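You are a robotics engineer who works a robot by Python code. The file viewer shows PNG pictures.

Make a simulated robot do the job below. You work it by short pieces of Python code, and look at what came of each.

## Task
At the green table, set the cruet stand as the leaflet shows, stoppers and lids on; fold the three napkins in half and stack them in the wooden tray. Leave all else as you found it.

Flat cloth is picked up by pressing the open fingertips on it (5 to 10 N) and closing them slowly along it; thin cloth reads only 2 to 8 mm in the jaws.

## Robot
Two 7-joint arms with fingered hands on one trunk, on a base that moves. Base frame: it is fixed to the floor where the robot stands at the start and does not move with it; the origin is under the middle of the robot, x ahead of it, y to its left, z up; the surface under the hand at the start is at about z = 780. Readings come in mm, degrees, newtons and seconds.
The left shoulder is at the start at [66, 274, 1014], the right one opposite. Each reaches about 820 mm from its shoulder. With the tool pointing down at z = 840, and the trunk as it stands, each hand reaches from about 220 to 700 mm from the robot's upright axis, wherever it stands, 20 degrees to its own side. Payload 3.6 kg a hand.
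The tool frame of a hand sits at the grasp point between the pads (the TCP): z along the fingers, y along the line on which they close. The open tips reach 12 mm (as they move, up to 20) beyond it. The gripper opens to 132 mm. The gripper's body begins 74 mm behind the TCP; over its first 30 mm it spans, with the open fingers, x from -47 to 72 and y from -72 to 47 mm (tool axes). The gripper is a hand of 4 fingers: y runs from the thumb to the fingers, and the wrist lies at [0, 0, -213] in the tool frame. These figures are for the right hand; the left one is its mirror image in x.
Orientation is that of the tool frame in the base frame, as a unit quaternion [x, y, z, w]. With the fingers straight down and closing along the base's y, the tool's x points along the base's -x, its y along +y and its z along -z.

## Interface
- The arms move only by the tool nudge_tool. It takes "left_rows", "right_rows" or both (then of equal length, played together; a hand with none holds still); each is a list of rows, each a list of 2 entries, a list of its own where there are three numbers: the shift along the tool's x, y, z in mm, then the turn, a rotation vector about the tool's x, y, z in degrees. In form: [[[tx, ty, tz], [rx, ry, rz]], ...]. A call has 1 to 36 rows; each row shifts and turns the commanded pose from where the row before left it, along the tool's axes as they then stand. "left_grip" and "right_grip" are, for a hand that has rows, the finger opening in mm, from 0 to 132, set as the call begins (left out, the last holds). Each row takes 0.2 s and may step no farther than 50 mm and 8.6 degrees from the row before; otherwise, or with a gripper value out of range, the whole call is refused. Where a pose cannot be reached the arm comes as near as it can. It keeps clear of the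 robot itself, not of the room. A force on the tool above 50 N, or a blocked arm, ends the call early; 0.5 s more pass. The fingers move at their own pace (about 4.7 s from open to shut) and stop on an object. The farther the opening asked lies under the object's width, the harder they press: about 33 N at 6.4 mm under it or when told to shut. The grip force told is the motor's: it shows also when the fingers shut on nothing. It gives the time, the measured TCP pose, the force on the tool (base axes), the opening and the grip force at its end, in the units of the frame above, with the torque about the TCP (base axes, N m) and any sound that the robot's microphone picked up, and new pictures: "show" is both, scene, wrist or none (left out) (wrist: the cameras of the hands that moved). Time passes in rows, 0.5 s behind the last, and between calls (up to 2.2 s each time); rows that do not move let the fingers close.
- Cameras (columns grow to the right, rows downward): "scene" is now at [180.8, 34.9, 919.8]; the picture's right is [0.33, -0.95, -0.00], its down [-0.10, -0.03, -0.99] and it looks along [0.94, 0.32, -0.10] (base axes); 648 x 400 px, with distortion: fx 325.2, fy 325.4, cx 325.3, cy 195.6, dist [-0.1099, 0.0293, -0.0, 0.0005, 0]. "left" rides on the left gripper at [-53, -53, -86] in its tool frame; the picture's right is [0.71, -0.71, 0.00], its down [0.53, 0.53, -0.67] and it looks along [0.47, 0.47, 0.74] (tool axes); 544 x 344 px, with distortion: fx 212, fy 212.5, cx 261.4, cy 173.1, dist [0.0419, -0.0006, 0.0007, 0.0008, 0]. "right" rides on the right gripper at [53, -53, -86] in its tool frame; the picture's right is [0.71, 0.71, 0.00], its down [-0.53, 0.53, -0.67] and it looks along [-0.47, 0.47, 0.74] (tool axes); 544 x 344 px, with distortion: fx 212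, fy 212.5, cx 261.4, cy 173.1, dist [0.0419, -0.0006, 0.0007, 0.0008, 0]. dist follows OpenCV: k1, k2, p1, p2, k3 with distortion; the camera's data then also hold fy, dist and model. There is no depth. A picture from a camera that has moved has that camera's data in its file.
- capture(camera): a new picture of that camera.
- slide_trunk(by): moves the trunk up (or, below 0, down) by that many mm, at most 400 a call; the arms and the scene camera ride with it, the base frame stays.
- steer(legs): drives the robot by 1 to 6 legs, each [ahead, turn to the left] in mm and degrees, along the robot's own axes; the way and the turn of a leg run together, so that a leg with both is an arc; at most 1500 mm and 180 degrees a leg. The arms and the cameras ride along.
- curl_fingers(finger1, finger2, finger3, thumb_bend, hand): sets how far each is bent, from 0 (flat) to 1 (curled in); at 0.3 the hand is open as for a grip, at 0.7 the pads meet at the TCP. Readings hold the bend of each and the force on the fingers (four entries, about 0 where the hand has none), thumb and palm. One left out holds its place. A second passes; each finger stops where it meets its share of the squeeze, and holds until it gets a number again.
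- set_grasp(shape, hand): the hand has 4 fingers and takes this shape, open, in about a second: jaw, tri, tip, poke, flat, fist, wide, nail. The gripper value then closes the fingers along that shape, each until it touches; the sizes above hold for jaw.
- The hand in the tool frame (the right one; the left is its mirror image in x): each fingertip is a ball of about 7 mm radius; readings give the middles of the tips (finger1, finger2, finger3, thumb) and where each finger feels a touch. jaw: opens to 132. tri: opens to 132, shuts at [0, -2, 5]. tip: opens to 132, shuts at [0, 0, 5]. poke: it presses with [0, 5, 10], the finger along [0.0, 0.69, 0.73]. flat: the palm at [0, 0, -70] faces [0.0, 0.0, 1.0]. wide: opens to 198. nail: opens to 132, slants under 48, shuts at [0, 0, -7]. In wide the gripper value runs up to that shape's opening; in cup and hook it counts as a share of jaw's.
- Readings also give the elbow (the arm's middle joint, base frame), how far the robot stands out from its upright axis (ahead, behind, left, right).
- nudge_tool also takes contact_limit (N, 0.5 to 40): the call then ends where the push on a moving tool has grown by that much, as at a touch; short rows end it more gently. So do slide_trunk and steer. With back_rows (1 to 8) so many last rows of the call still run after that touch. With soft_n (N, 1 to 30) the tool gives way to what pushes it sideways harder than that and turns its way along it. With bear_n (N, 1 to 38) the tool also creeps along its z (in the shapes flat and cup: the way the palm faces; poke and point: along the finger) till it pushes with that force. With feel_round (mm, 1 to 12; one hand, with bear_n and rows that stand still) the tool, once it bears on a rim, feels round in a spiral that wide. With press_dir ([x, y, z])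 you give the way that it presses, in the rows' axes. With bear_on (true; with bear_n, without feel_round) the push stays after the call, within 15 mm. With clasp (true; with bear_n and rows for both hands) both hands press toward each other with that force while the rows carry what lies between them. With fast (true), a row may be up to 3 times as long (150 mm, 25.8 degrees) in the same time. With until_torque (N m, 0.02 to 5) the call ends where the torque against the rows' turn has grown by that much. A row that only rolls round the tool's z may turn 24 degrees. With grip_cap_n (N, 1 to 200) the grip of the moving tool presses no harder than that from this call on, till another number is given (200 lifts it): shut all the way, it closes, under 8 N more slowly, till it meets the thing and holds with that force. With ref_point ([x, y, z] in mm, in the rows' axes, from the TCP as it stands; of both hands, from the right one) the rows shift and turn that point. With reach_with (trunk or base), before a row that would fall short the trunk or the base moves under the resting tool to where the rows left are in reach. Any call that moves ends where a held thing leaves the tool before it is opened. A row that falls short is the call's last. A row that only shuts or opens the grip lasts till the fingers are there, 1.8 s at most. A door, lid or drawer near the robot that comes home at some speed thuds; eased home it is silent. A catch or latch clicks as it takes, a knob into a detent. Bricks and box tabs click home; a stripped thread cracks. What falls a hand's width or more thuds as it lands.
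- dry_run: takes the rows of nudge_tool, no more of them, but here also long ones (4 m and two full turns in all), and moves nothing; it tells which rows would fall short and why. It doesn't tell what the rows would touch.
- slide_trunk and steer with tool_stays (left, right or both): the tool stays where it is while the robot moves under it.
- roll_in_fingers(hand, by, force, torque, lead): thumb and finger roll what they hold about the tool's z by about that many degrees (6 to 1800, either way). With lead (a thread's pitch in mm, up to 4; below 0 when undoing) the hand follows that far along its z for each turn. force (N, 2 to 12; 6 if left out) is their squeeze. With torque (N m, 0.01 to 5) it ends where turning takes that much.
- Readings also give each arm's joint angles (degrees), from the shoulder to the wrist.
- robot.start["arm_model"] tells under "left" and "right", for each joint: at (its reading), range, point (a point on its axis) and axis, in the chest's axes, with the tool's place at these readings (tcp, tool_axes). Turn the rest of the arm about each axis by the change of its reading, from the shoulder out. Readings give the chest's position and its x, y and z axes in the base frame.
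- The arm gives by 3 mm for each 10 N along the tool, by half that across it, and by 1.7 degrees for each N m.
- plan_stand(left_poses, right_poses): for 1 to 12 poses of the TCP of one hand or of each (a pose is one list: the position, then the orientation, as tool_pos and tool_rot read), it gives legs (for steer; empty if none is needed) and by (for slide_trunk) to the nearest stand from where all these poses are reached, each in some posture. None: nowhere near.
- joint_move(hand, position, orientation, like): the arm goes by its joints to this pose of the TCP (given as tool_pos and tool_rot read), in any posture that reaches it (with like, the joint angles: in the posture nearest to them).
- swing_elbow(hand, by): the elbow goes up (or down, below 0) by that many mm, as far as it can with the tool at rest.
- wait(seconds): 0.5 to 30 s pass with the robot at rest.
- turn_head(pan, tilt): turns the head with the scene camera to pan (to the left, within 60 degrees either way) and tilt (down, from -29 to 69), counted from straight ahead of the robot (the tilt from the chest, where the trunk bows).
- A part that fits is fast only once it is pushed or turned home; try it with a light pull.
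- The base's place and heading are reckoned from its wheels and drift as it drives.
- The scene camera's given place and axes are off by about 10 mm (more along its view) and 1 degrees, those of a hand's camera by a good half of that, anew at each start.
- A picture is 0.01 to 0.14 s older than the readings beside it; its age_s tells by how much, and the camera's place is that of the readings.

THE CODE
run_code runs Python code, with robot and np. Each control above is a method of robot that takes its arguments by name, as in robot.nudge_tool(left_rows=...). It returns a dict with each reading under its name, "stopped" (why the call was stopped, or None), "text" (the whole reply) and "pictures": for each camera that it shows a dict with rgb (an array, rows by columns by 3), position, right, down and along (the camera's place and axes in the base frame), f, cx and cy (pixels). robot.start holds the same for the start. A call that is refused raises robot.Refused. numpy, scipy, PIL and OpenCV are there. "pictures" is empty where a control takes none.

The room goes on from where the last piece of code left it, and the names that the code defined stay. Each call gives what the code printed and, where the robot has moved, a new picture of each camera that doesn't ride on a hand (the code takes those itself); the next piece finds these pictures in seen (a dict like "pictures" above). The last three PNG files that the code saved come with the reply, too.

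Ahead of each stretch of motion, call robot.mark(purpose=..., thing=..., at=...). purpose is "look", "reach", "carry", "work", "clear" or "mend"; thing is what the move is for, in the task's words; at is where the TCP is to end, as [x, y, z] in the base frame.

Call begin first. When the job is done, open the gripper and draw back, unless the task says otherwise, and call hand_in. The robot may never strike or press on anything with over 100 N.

Request:
begin()

```text
The code runs in /workdir/runs/start0.
t: 0.0
left_tool_pos: [362.8, 296.8, 990.1]
left_tool_rot: [-0.003, 1.0, -0.001, -0.004]
left_wrist_force: [0.0, 0.0, 0.0]
left_torque: [0.0, 0.0, 0.0]
left_opening: 131.8
left_gripper_force: 0.1
left_shape: jaw
left_bend: [0.3, 0.3, 0.3, 0.3]
left_finger forces: [0.0, 0.1, 0.1, 0.0, 0.0, 0.1]
left_fingertips: [[-72.7, 0.0, 4.6], [-0.1, 73.4, 4.8], [73.6, 0.1, 5.0], [0.1, -72.5, 4.7]]
left_joint angles: [120.6, 87.9, -82.0, 119.4, -56.8, 97.8, -31.3]
left_elbow: [194.0, 525.2, 1151.0]
right_tool_pos: [354.0, -42.9, 943.9]
right_tool_rot: [0.002, 1.0, -0.003, 0.002]
right_wrist_force: [0.0, 0.0, 0.0]
right_torque: [0.0, 0.0, 0.0]
right_opening: 131.8
right_gripper_force: 0.0
right_shape: jaw
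right_bend: [0.3, 0.3, 0.3, 0.3]
right_finger forces: [0.1, 0.0, 0.0, 0.1, 0.1, 0.0]
right_fingertips: [[72.6, 0.3, 4.9], [-0.2, 71.8, 5.7], [-72.0, 0.2, 5.4], [0.0, -72.7, 5.0]]
right_joint angles: [109.4, 38.5, -63.0, 109.0, 110.8, -98.2, 7.4]
right_elbow: [360.9, -326.9, 1108.8]
trunk travel left (down, up): [-266.0, 410.0]
robot x, y, heading: [3.5, 0.0, 0.0]
stands out: [440.0, 260.0, 600.0, 380.0]
chest position: [26.7, 0.1, 988.4]
chest axes: [[0.9923, -0.0001, -0.1238], [0.0001, 1.0, 0.0], [0.1238, 0.0, 0.9923]]
head pan, tilt: [19.0, 5.8]
at 0 s; pictures: scene
```

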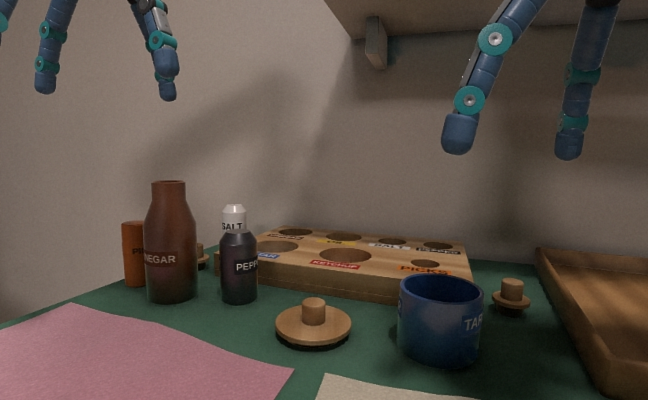

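```python
import numpy as np, cv2, pickle
from PIL import Image
print(robot.start.keys())
print(robot.start['arm_model'])
def save(p,name,scale=2):
    im=Image.fromarray(p['rgb']); 
    im=im.resize((im.width*scale,im.height*scale),Image.LANCZOS); im.save(name)
P={}
for c in ['scene','left','right']:
    r=robot.capture(camera=c)
    p=r['pictures'][c]; P[c]=p
    print(c,{k:v for k,v in p.items() if k!='rgb'})
    save(p,c+'.png')
print(r['text'])
```

```text
dict_keys(['stopped', 'text', 't', 'left_tool_pos', 'left_tool_rot', 'left_wrist_force', 'left_torque', 'left_opening', 'left_gripper_force', 'left_shape', 'left_bend', 'left_finger forces', 'left_fingertips', 'left_joint angles', 'left_elbow', 'right_tool_pos', 'right_tool_rot', 'right_wrist_force', 'right_torque', 'right_opening', 'right_gripper_force', 'right_shape', 'right_bend', 'right_finger forces', 'right_fingertips', 'right_joint angles', 'right_elbow', 'trunk travel left (down, up)', 'robot x, y, heading', 'stands out', 'chest position', 'chest axes', 'head pan, tilt', 'pictures', 'arm_model'])
{'left': {'at': [120.61, 87.95, -81.98, 119.37, -56.85, 97.84, -31.3], 'range': [[-66.0, 170.0], [-23.0, 147.0], [-147.0, 147.0], [2.0, 144.0], [-164.0, 164.0], [-115.0, 115.0], [-172.0, 172.0]], 'point': [[18.9, 214.5, 1.4], [36.2, 273.6, 30.4], [62.7, 353.4, 71.6], [145.9, 525.3, 181.4], [209.7, 462.3, 217.5], [307.6, 297.1, 256.2], [314.0, 297.0, 201.5]], 'axis': [[0.0003, -0.9553, -0.2956], [-0.51, -0.2544, 0.8217], [-0.2832, -0.8524, -0.4396], [0.6183, 0.1881, -0.7631], [-0.5, 0.8433, -0.1973], [0.8458, 0.5244, 0.098], [-0.1161, 0.0017, 0.9932]], 'slides': [False, False, False, False, False, False, False], 'tcp': [332.3, 296.8, 44.7], 'tool_axes': [[-0.9932, -0.0058, -0.1161], [-0.0055, 1.0, -0.0024], [0.1161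, -0.0017, -0.9932]]}, 'right': {'at': [109.4, 38.45, -63.04, 109.0, 110.79, -98.2, 7.37], 'range': [[-66.0, 170.0], [-23.0, 147.0], [-147.0, 147.0], [2.0, 144.0], [-164.0, 164.0], [-115.0, 115.0], [-172.0, 172.0]], 'point': [[18.9, -214.6, 1.4], [37.9, -274.7, 27.0], [120.1, -298.6, 64.8], [316.5, -326.6, 160.7], [329.2, -234.0, 185.4], [301.7, -41.5, 208.9], [308.8, -41.8, 154.3]], 'axis': [[-0.0003, -0.9554, 0.2955], [0.3329, -0.2787, -0.9008], [0.8787, -0.255, 0.4036], [-0.4519, -0.1714, 0.8755], [-0.1404, 0.9828, 0.1199], [0.984, 0.1251, 0.127], [0.1287, -0.0057, -0.9917]], 'slides': [False, False, False, False, False, False, False], 'tcp': [329.1, -42.7, -2.2], 'tool_axes': [[-0.9917, 0.0031, -0.1287], [0.0039, 1.0, -0.0053], [0.1287, -0.0057, -0.9917]]}}
scene {'position': array([180.8,  34.9, 919.8]), 'right': array([ 3.255e-01, -9.455e-01, -3.000e-04]), 'down': array([-0.0973, -0.0332, -0.9947]), 'along': array([ 0.9405,  0.3238, -0.1028]), 'f': 325.2, 'cx': 325.3, 'cy': 195.6, 'fy': 325.4, 'dist': array([-0.1099,  0.0293, -0.    ,  0.0005,  0.    ]), 'model': 'radial', 'age_s': 0.036}
left {'position': array([ 415.9,  243.8, 1076. ]), 'right': array([-0.7029, -0.7112,  0.0075]), 'down': array([-0.5226,  0.5238,  0.6727]), 'along': array([-0.4823,  0.4689, -0.7399]), 'f': 212.0, 'cx': 261.4, 'cy': 173.1, 'fy': 212.5, 'dist': array([ 0.0419, -0.0006,  0.0007,  0.0008,  0.    ]), 'model': 'radial', 'age_s': 0.045}
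right {'position': array([ 300.3,  -95. , 1029.4]), 'right': array([-0.705 ,  0.7092, -0.0058]), 'down': array([0.5255, 0.5279, 0.6672]), 'along': array([ 0.4762,  0.4674, -0.7448]), 'f': 212.0, 'cx': 261.4, 'cy': 173.1, 'fy': 212.5, 'dist': array([ 0.0419, -0.0006,  0.0007,  0.0008,  0.    ]), 'model': 'radial', 'age_s': 0.037}
taken
at 0 s; pictures: scene.png, left.png, right.png
```

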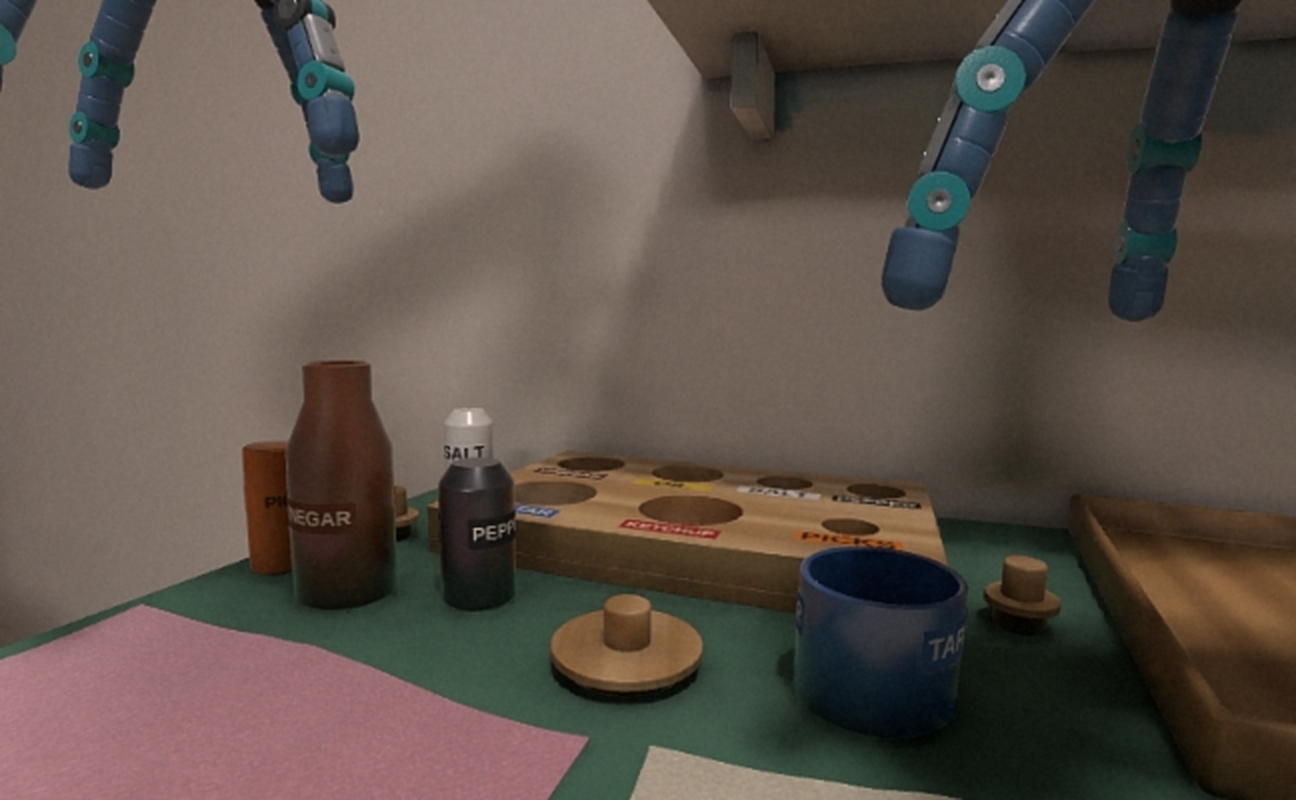

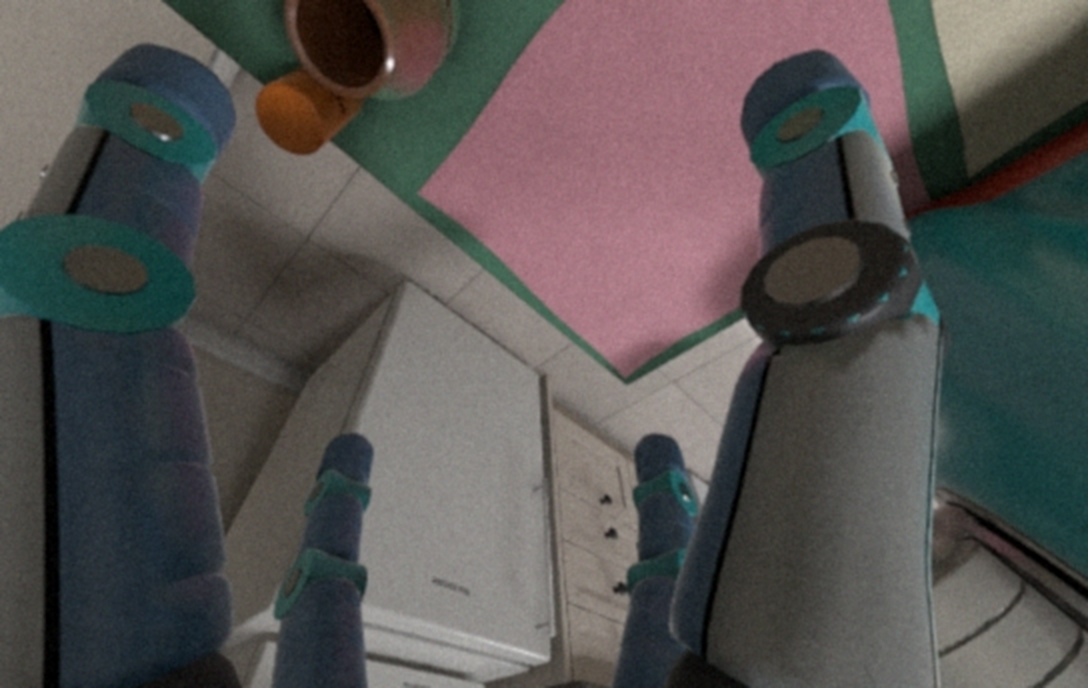

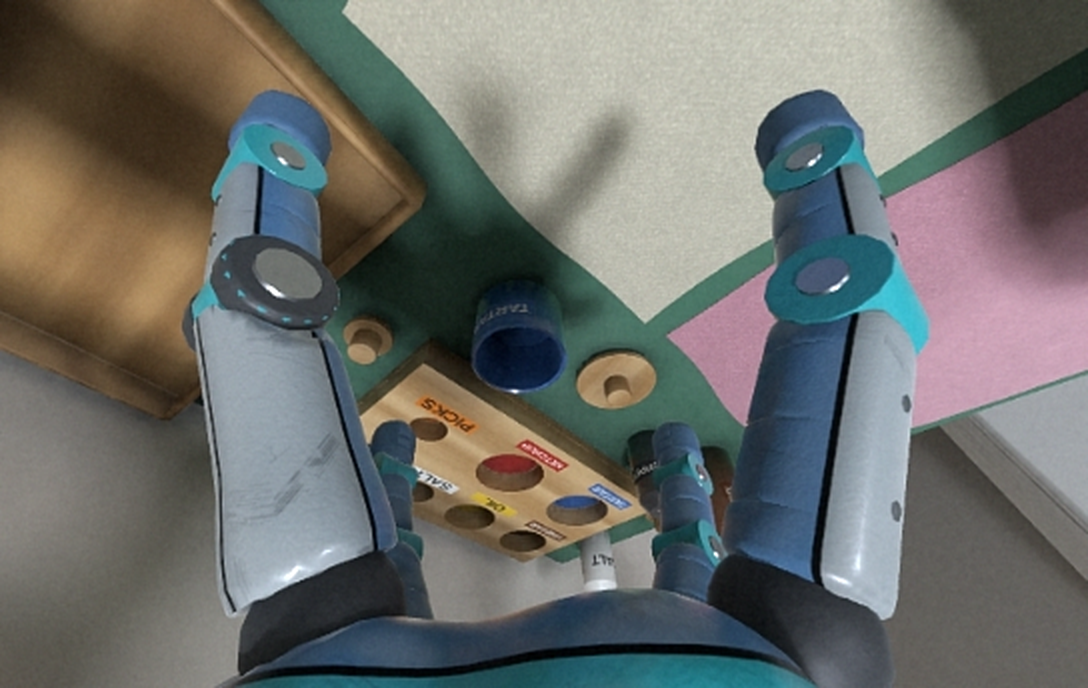

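```python
robot.mark(purpose="look",thing="leaflet and table",at=[354,-43,944])
r=robot.turn_head(pan=-35,tilt=8)
P['s1']=r['pictures']['scene']; save(P['s1'],'s1.png')
print({k:v for k,v in P['s1'].items() if k!='rgb'})
```

```text
{'position': array([167.7, -61.6, 915.6]), 'right': array([-5.729e-01, -8.196e-01,  6.000e-04]), 'down': array([-0.1163,  0.0806, -0.9899]), 'along': array([ 0.8113, -0.5672, -0.1415]), 'f': 325.2, 'cx': 325.3, 'cy': 195.6, 'fy': 325.4, 'dist': array([-0.1099,  0.0293, -0.    ,  0.0005,  0.    ]), 'model': 'radial', 'age_s': 0.031}
at 2 s; pictures: scene, s1.png
```

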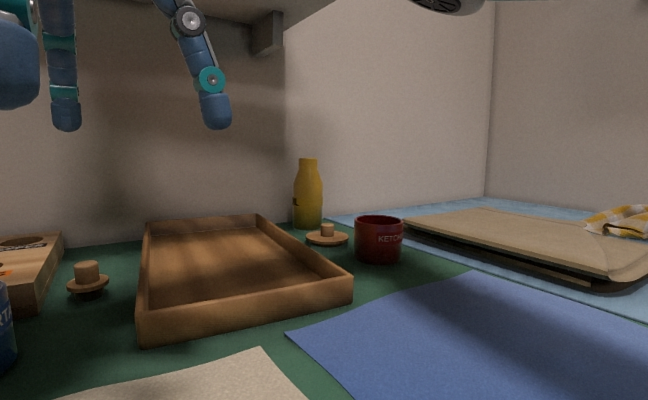

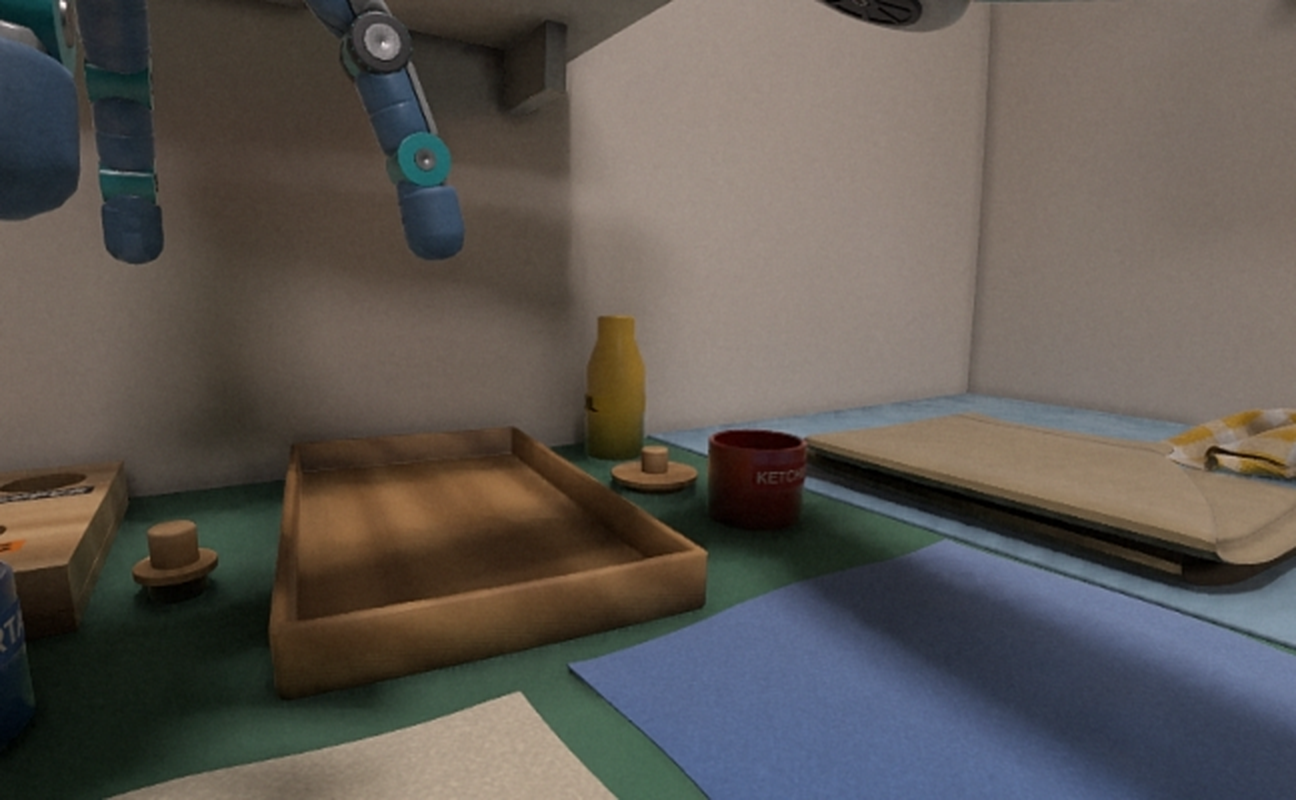

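```python
from scipy.spatial.transform import Rotation as Rot
def K(p): return np.array([[p['f'],0,p['cx']],[0,p['fy'],p['cy']],[0,0,1.]])
def Rm(p):
    R=np.array([p['right'],p['down'],p['along']],float)
    u,s,vt=np.linalg.svd(R); return u@vt
def ray(p,u,v):
    n=cv2.undistortPointsIter(np.array([[[u,v]]],float),K(p),np.array(p['dist'],float),None,None,(3,100,1e-9))[0,0]
    d=Rm(p).T@np.array([n[0],n[1],1.]); return np.array(p['position'],float),d/np.linalg.norm(d)
def hit(p,u,v,z=780,ax=2):
    o,d=ray(p,u,v); return o+d*(z-o[ax])/d[ax]
def proj(p,X):
    X=np.atleast_2d(np.array(X,float)); c=(X-p['position'])@Rm(p).T
    uv,_=cv2.projectPoints(c.reshape(-1,1,3),np.zeros(3),np.zeros(3),K(p),np.array(p['dist'],float))
    return uv.reshape(-1,2)
def tri(*obs):
    A=np.zeros((3,3));b=np.zeros(3)
    for p,u,v in obs:
        o,d=ray(p,u,v);M=np.eye(3)-np.outer(d,d);A+=M;b+=M@o
    X=np.linalg.solve(A,b)
    return X,[np.round(proj(p,X)[0]-[u,v],1) for p,u,v in obs]
np.set_printoptions(precision=1,suppress=True)
s0,s1=P['scene'],P['s1']
print('back edge',hit(s0,1000/2,522/2),hit(s1,200/2,490/2),hit(s1,560/2,447/2))
for W in (720,750):
    print(W,'shelf',hit(s0,702/2,77/2,W,0),hit(s0,1280/2,37/2,W,0),hit(s1,568/2,62/2,W,0))
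for nm,p,u,v in [('pinkFL',s0,143,605),('pinkFR',s0,588,738),('whiteFL',s0,650,746),('whiteFR',s1,520,692),('blueFL',s1,569,665),('blueFR',s1,946,540),('trayNL',s1,285,698),('trayNR',s1,704,606),('vin',s0,345,607),('pep',s0,478,609),('tartar',s0,875,738),('oil',s1,616,459),('ket',s1,757,528)]:
    print(nm,hit(p,u/2,v/2))
print(hit(s0,648/2,0,1110),hit(s1,670/2,0,1110))
```

```text
back edge [677.4 -59.4 780. ] [714.3 -41.  780. ] [ 694.8 -328.2  780. ]
720 shelf [ 720.  175. 1127.] [ 720.  -233.  1118.6] [ 720.  -354.3 1133.9]
750 shelf [ 750.   182.8 1138.5] [ 750.  -247.9 1129.7] [ 750.  -370.2 1145.8]
pinkFL [375.1 375.5 780. ]
pinkFR [364.6 120.8 780. ]
whiteFL [367.5  99.5 780. ]
whiteFR [ 361.4 -141.2  780. ]
blueFL [ 367.3 -163.8  780. ]
blueFR [ 355.  -399.2  780. ]
trayNL [400.9 -69.8 780. ]
trayNR [ 375.8 -236.3  780. ]
vin [416. 278. 780.]
pep [439.6 214.6 780. ]
tartar [394.6  27.4 780. ]
oil [ 627.2 -346.9  780. ]
ket [ 435.1 -326.3  780. ]
[ 547.2  162.7 1110. ] [ 520.5 -323.4 1110. ]
at 2 s; pictures: none, as the robot has not moved
```

```python
robot.mark(purpose="look",thing="leaflet and table",at=[354,-43,1244])
r=robot.slide_trunk(by=300)
print(r['text'])
r=robot.capture(camera='scene');P['s2']=r['pictures']['scene']; save(P['s2'],'s2.png')
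for c in ['left','right']:
    P[c+'2']=robot.capture(camera=c)['pictures'][c]; save(P[c+'2'],c+'.png')
```

```text
t: 6.0
left_tool_pos: [363.3, 296.9, 1289.2]
left_tool_rot: [-0.003, 1.0, -0.001, -0.005]
left_wrist_force: [-0.1, 0.2, -0.2]
left_torque: [-0.03, -0.02, 0.0]
left_opening: 131.8
left_gripper_force: 0.0
left_shape: jaw
left_bend: [0.3, 0.3, 0.3, 0.3]
left_finger forces: [0.0, 0.1, 0.0, 0.0, 0.0, 0.0]
left_fingertips: [[-72.7, 0.0, 4.6], [-0.1, 73.4, 4.8], [73.6, 0.1, 5.0], [0.1, -72.5, 4.7]]
left_joint angles: [85.6, 76.3, -47.4, 113.3, -64.8, 111.3, -26.5]
left_elbow: [221.0, 520.8, 1389.1]
right_tool_pos: [354.1, -42.4, 1243.0]
right_tool_rot: [0.001, 1.0, -0.004, 0.002]
right_wrist_force: [0.5, 0.2, -0.1]
right_torque: [-0.02, 0.07, 0.0]
right_opening: 131.8
right_gripper_force: 0.0
right_shape: jaw
right_bend: [0.3, 0.3, 0.3, 0.3]
right_finger forces: [0.0, 0.0, 0.0, 0.0, 0.0, 0.0]
right_fingertips: [[72.6, 0.3, 4.9], [-0.2, 71.8, 5.7], [-72.0, 0.2, 5.4], [0.0, -72.7, 5.0]]
right_joint angles: [95.3, 31.9, -55.1, 103.6, 103.7, -106.8, 4.6]
right_elbow: [346.0, -316.1, 1370.2]
trunk travel left (down, up): [-566.0, 110.0]
robot x, y, heading: [3.5, 0.0, 0.0]
stands out: [440.0, 260.0, 590.0, 370.0]
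chest position: [1.8, -0.2, 1288.6]
chest axes: [[1.0, -0.0001, -0.0039], [0.0001, 1.0, 0.0], [0.0039, 0.0, 1.0]]
head pan, tilt: [-35.0, 8.1]
at 6 s; pictures: scene, s2.png, left.png, right.png
```

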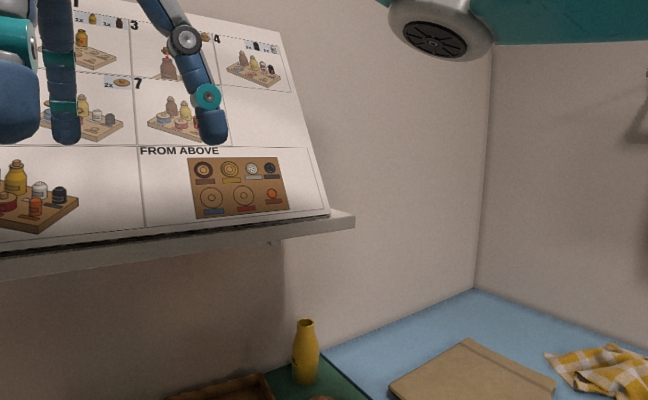

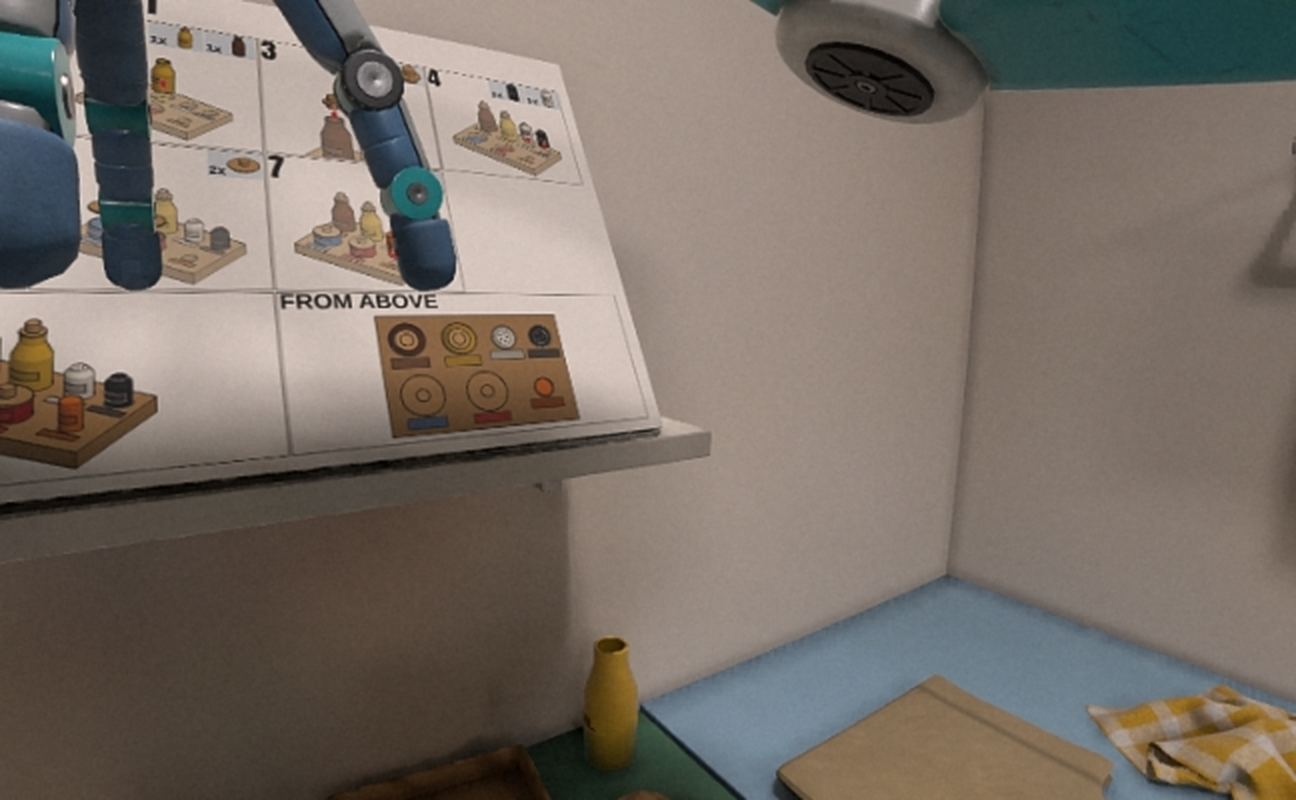

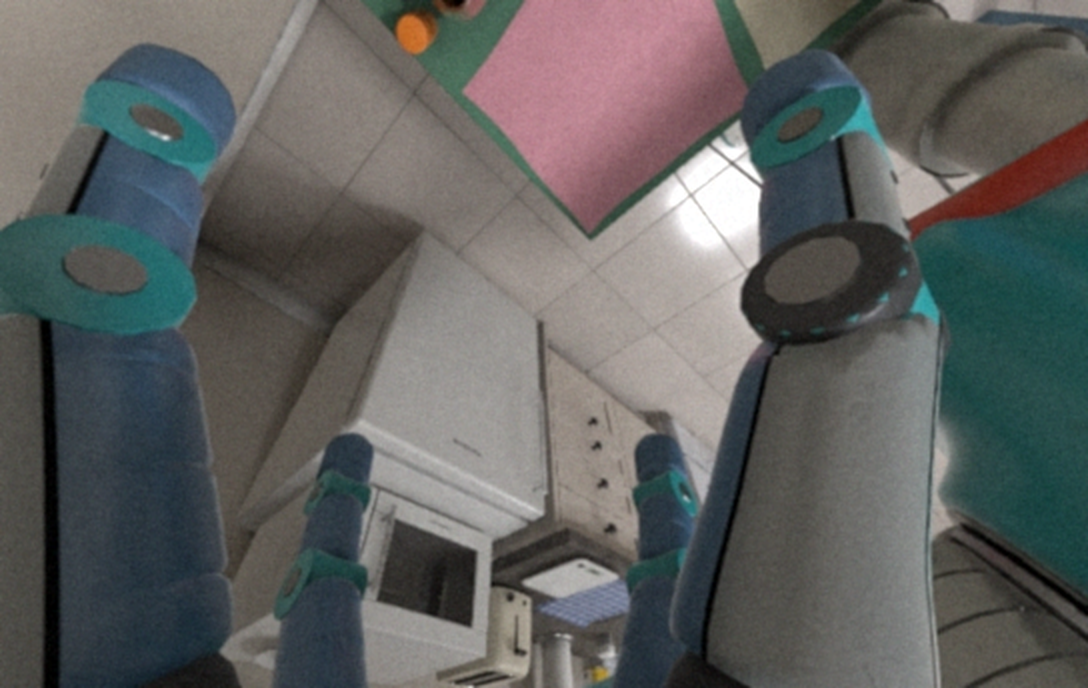

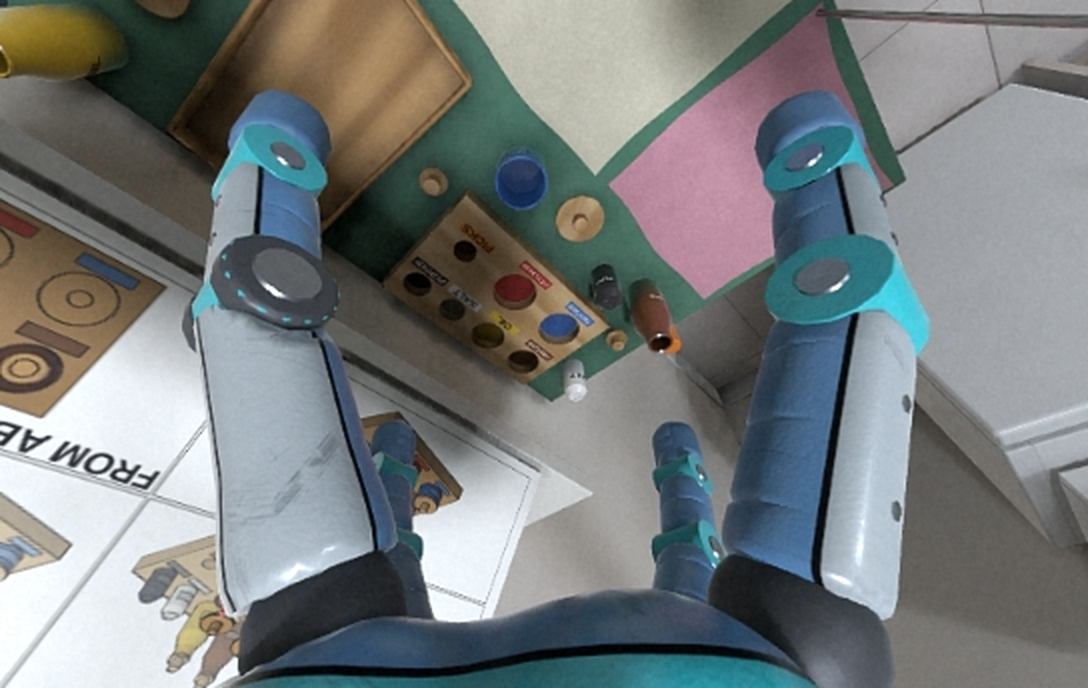

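```python
robot.mark(purpose="look",thing="leaflet",at=[354,-43,1243])
r=robot.turn_head(pan=-5,tilt=-3)
P['s3']=r['pictures']['scene']; save(P['s3'],'s3.png',3)
print({k:v for k,v in P['s3'].items() if k!='rgb'})
```

```text
{'position': array([ 179.4,   -8.9, 1243.7]), 'right': array([-0.1, -1. ,  0. ]), 'down': array([ 0.1, -0. , -1. ]), 'along': array([ 1. , -0.1,  0.1]), 'f': 325.2, 'cx': 325.3, 'cy': 195.6, 'fy': 325.4, 'dist': array([-0.1,  0. , -0. ,  0. ,  0. ]), 'model': 'radial', 'age_s': 0.039}
at 7 s; pictures: scene, s3.png
```

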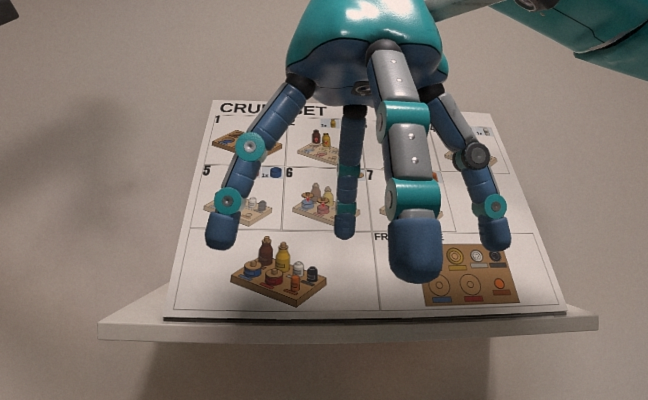

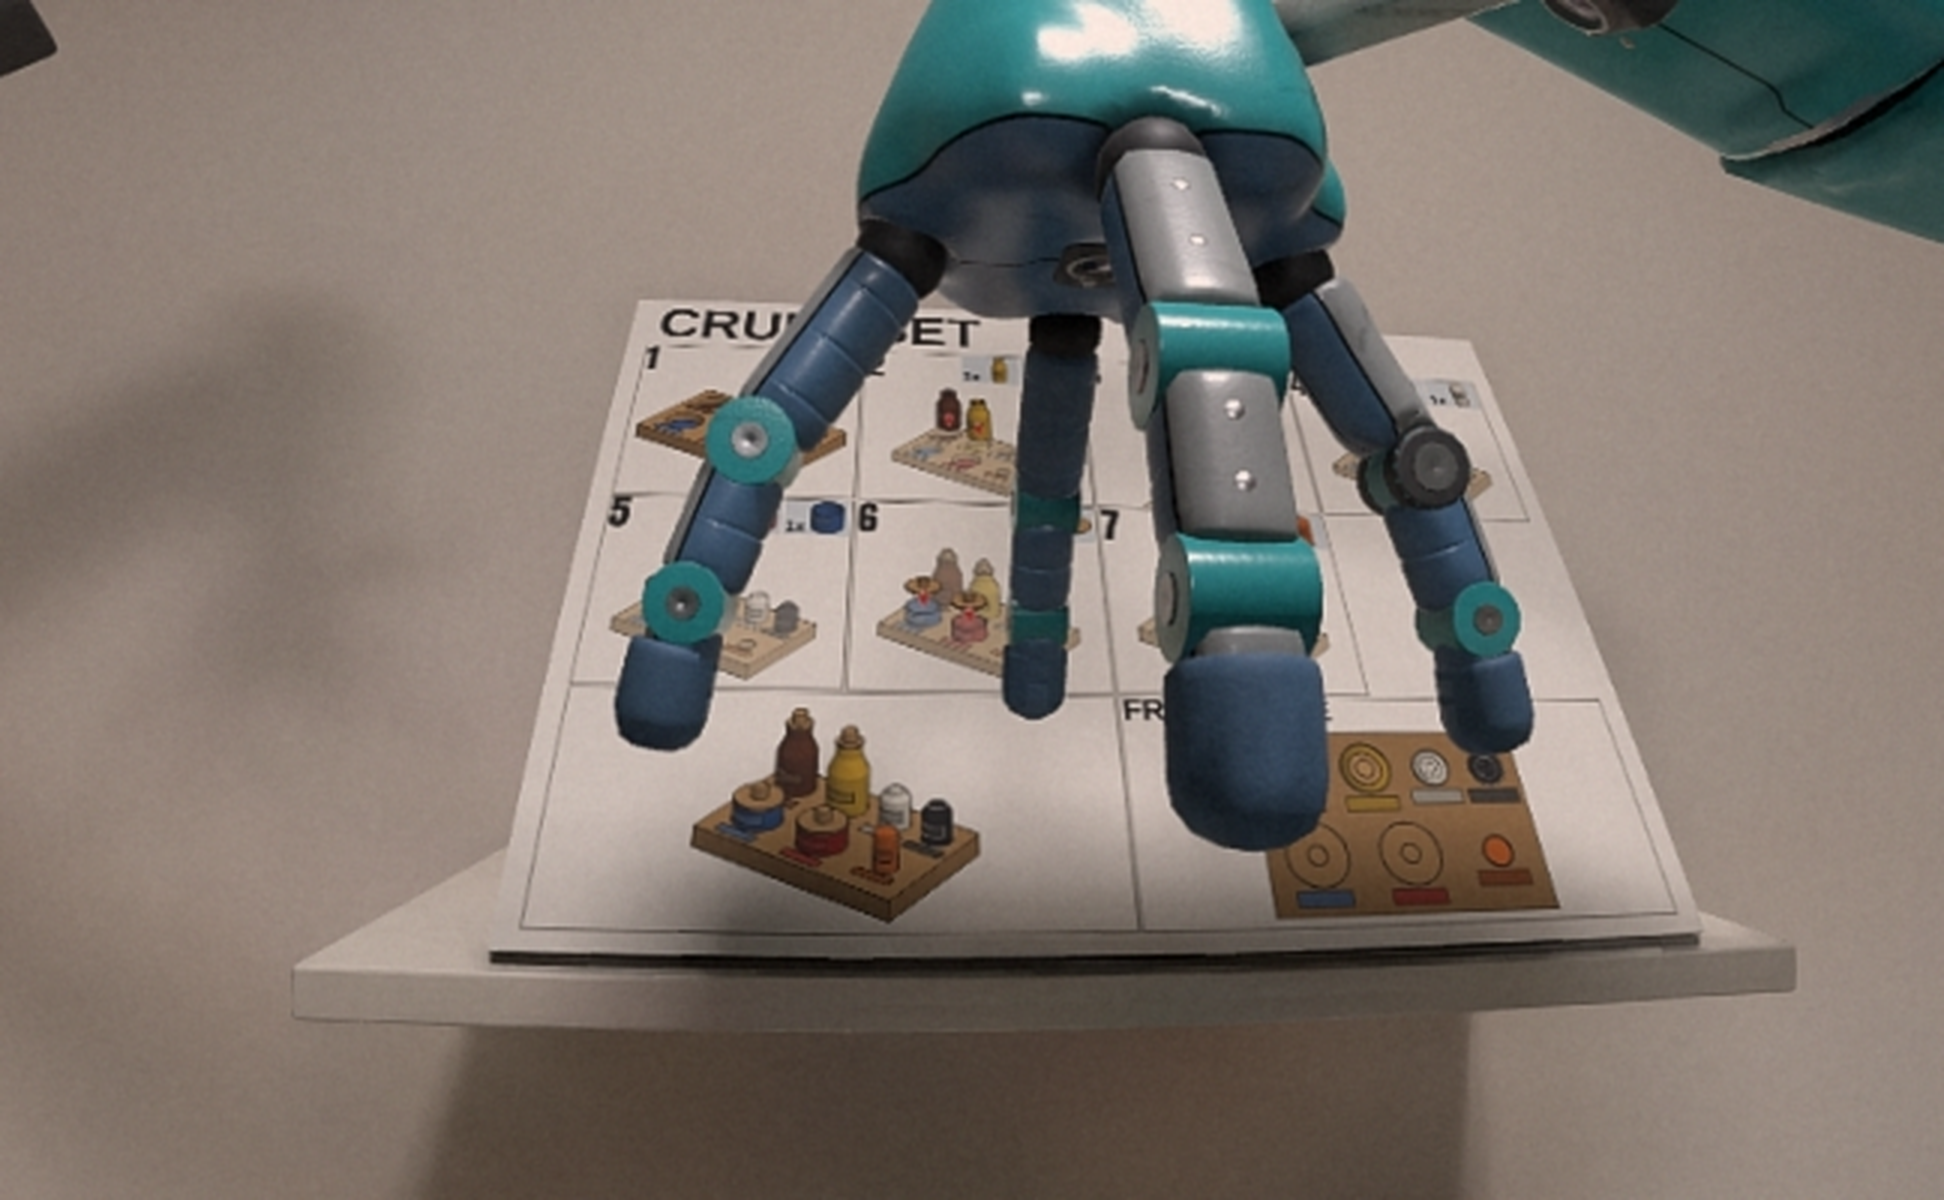

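```python
np.set_printoptions(precision=2,suppress=True)
from scipy.spatial.transform import Slerp
ST={'r':r}
def upd(r): ST['r']=r; return r
def pose(h):
    r=ST['r']; return np.array(r[h+'_tool_pos'],float),Rot.from_quat(r[h+'_tool_rot'])
def mkrows(p0,R0,wps,step=40,astep=7.5):
    rows=[];p,R=np.array(p0,float),R0
    for w in wps:
        p1=np.array(w[0],float);R1=w[1] if w[1] is not None else R
        st=w[2] if len(w)>2 else step
        ang=np.degrees((R.inv()*R1).magnitude())
        n=int(max(1,np.ceil(np.linalg.norm(p1-p)/st-1e-6),np.ceil(ang/astep-1e-6)))
        sl=Slerp([0,1],Rot.concatenate([R,R1]));pa=p.copy()
        for i in range(1,n+1):
            pn=pa+(p1-pa)*i/n;Rn=sl(i/n)
            rows.append([[round(float(x),3) for x in R.inv().apply(pn-p)],[round(float(x),3) for x in np.degrees((R.inv()*Rn).as_rotvec())]])
            p,R=pn,Rn
    return rows
Z=[[0,0,0],[0,0,0]]
def brief(r,hs=('left','right')):
    print('t',r['t'],'stopped',r['stopped'])
    for h in hs:
        print(h,r[h+'_tool_pos'],r[h+'_tool_rot'],'F',r[h+'_wrist_force'],'T',r[h+'_torque'],'open',r[h+'_opening'],'g',r[h+'_gripper_force'],'ff',r[h+'_finger forces'],'q',r[h+'_joint angles'],'elb',r[h+'_elbow'])
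    ex=[l for l in r['text'].split('\n') if not l.startswith(('left_','right_','t:','trunk travel','robot x','stands out','chest','head pan'))]
    if ex: print(ex)
def move(h,wps,grip=None,step=40,astep=7.5,hold=0,**kw):
    p,R=pose(h);rows=mkrows(p,R,wps,step,astep)+[Z]*hold
    a={h+'_rows':rows}
    if grip is not None:a[h+'_grip']=grip
    r=upd(robot.nudge_tool(**a,**kw));brief(r,[h]);return r
def dry(h,wps,step=45,astep=8):
    p,R=pose(h);rows=mkrows(p,R,wps,step,astep)
    r=robot.dry_run(**{h+'_rows':rows});print(len(rows),r['text'])
def cap(c,name=None,scale=2):
    p=robot.capture(camera=c)['pictures'][c]
    if name: P[name]=p; save(p,name+'.png',scale)
    return p
DOWN=Rot.from_quat([0,1,0,0])
robot.mark(purpose="clear",thing="leaflet (hand out of the view, toward the oil)",at=[300,-400,1200])
move('right',[([300,-400,1200],DOWN)])
p=cap('scene','s4',1)
im=Image.fromarray(p['rgb']).crop((150,85,580,330)).resize((430*4,245*4),Image.LANCZOS);im.save('leaf.png')
```

```text
t 10.4 stopped None
right [298.9, -399.5, 1199.9] [0.002, 1.0, 0.002, 0.001] F [0.0, 0.1, -0.1] T [-0.02, -0.01, 0.0] open 131.8 g 0.1 ff [0.0, 0.0, 0.1, 0.1, 0.0, 0.0] q [69.7, 107.4, -54.2, 130.2, 113.0, -89.8, -47.4] elb [67.0, -573.9, 1402.9]
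["right joints allow a turn about the tool's z of: [220.0, -120.0]"]
at 10 s; pictures: scene, s4.png, leaf.png
```

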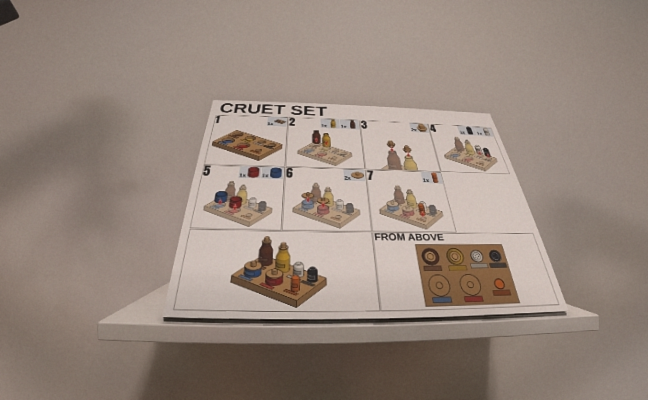

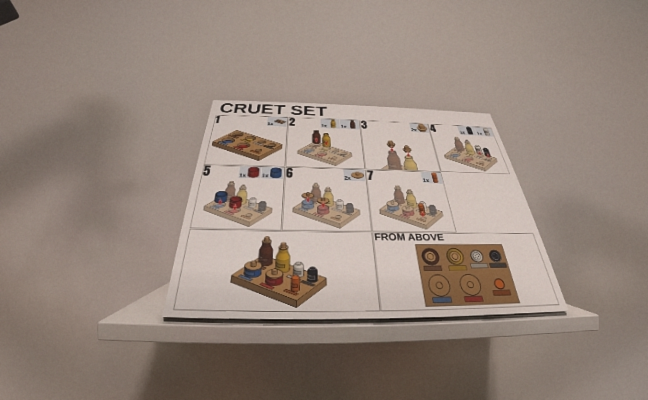

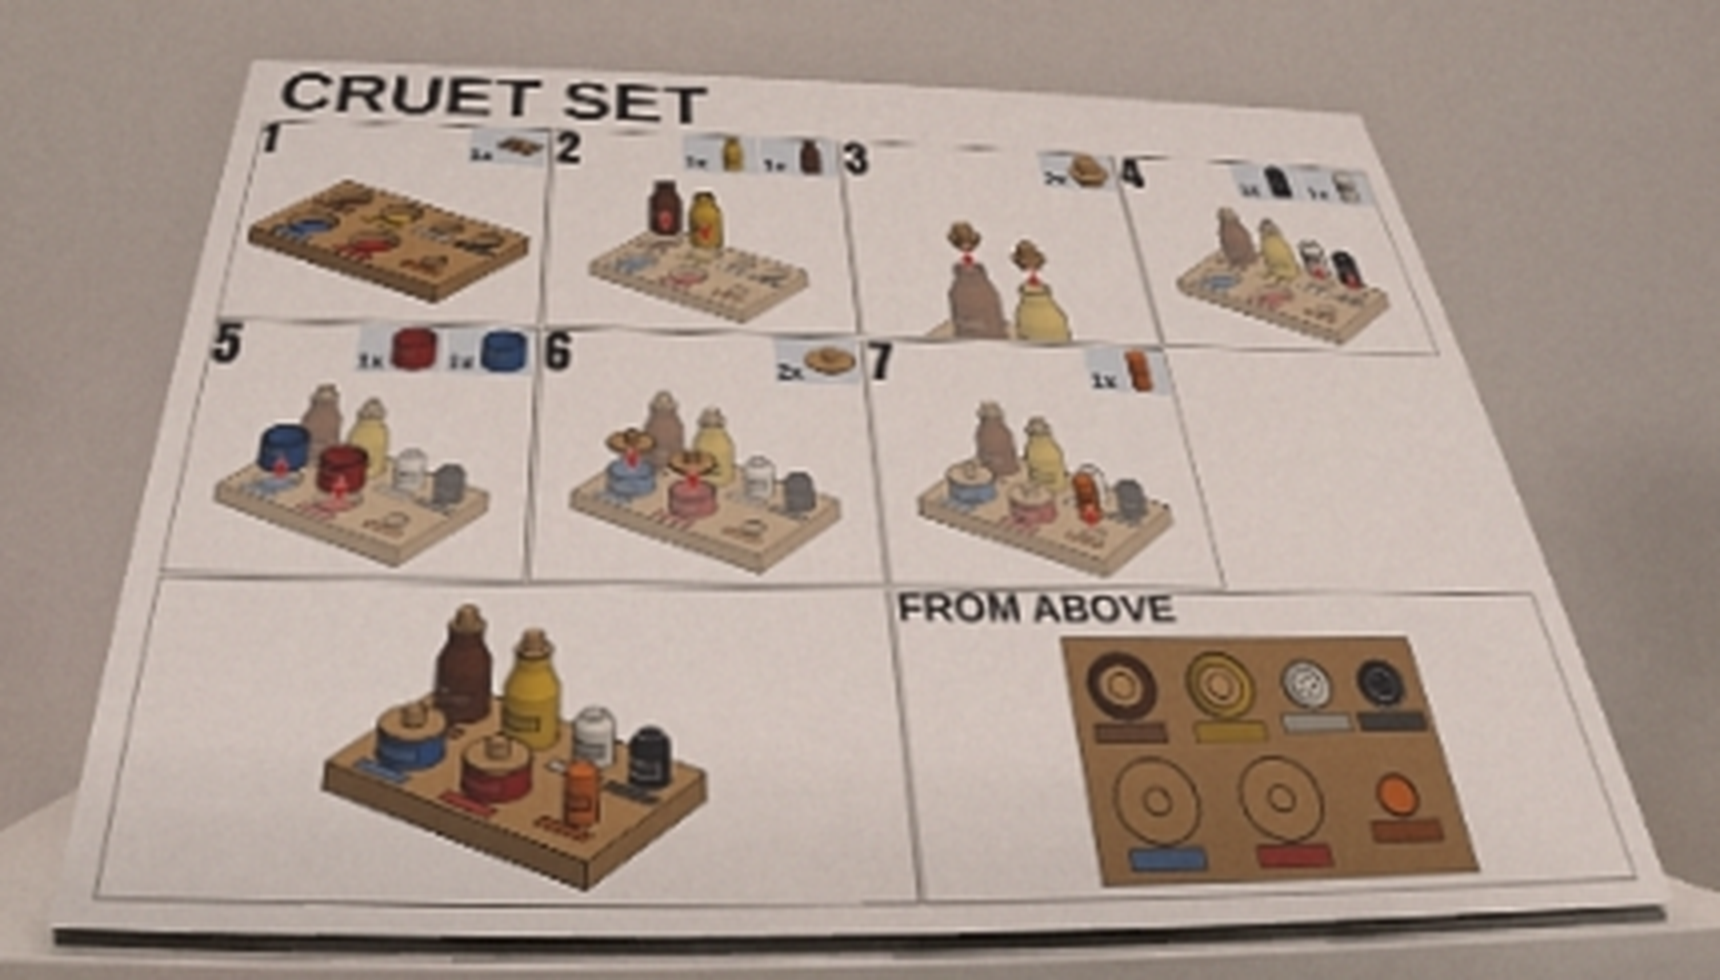

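```python
robot.mark(purpose="look",thing="cruet stand, napkins and tray",at=[300,-400,1200])
r=upd(robot.turn_head(pan=0,tilt=56))
P['s5']=r['pictures']['scene']; save(P['s5'],'s5.png',3)
print({k:v for k,v in P['s5'].items() if k!='rgb'})
p=cap('right','r5')
```

```text
{'position': array([ 155.5,   -0.2, 1140.5]), 'right': array([-0., -1.,  0.]), 'down': array([-0.83,  0.  , -0.56]), 'along': array([ 0.56, -0.  , -0.83]), 'f': 325.2, 'cx': 325.3, 'cy': 195.6, 'fy': 325.4, 'dist': array([-0.11,  0.03, -0.  ,  0.  ,  0.  ]), 'model': 'radial', 'age_s': 0.041}
at 12 s; pictures: scene, s5.png, r5.png
```

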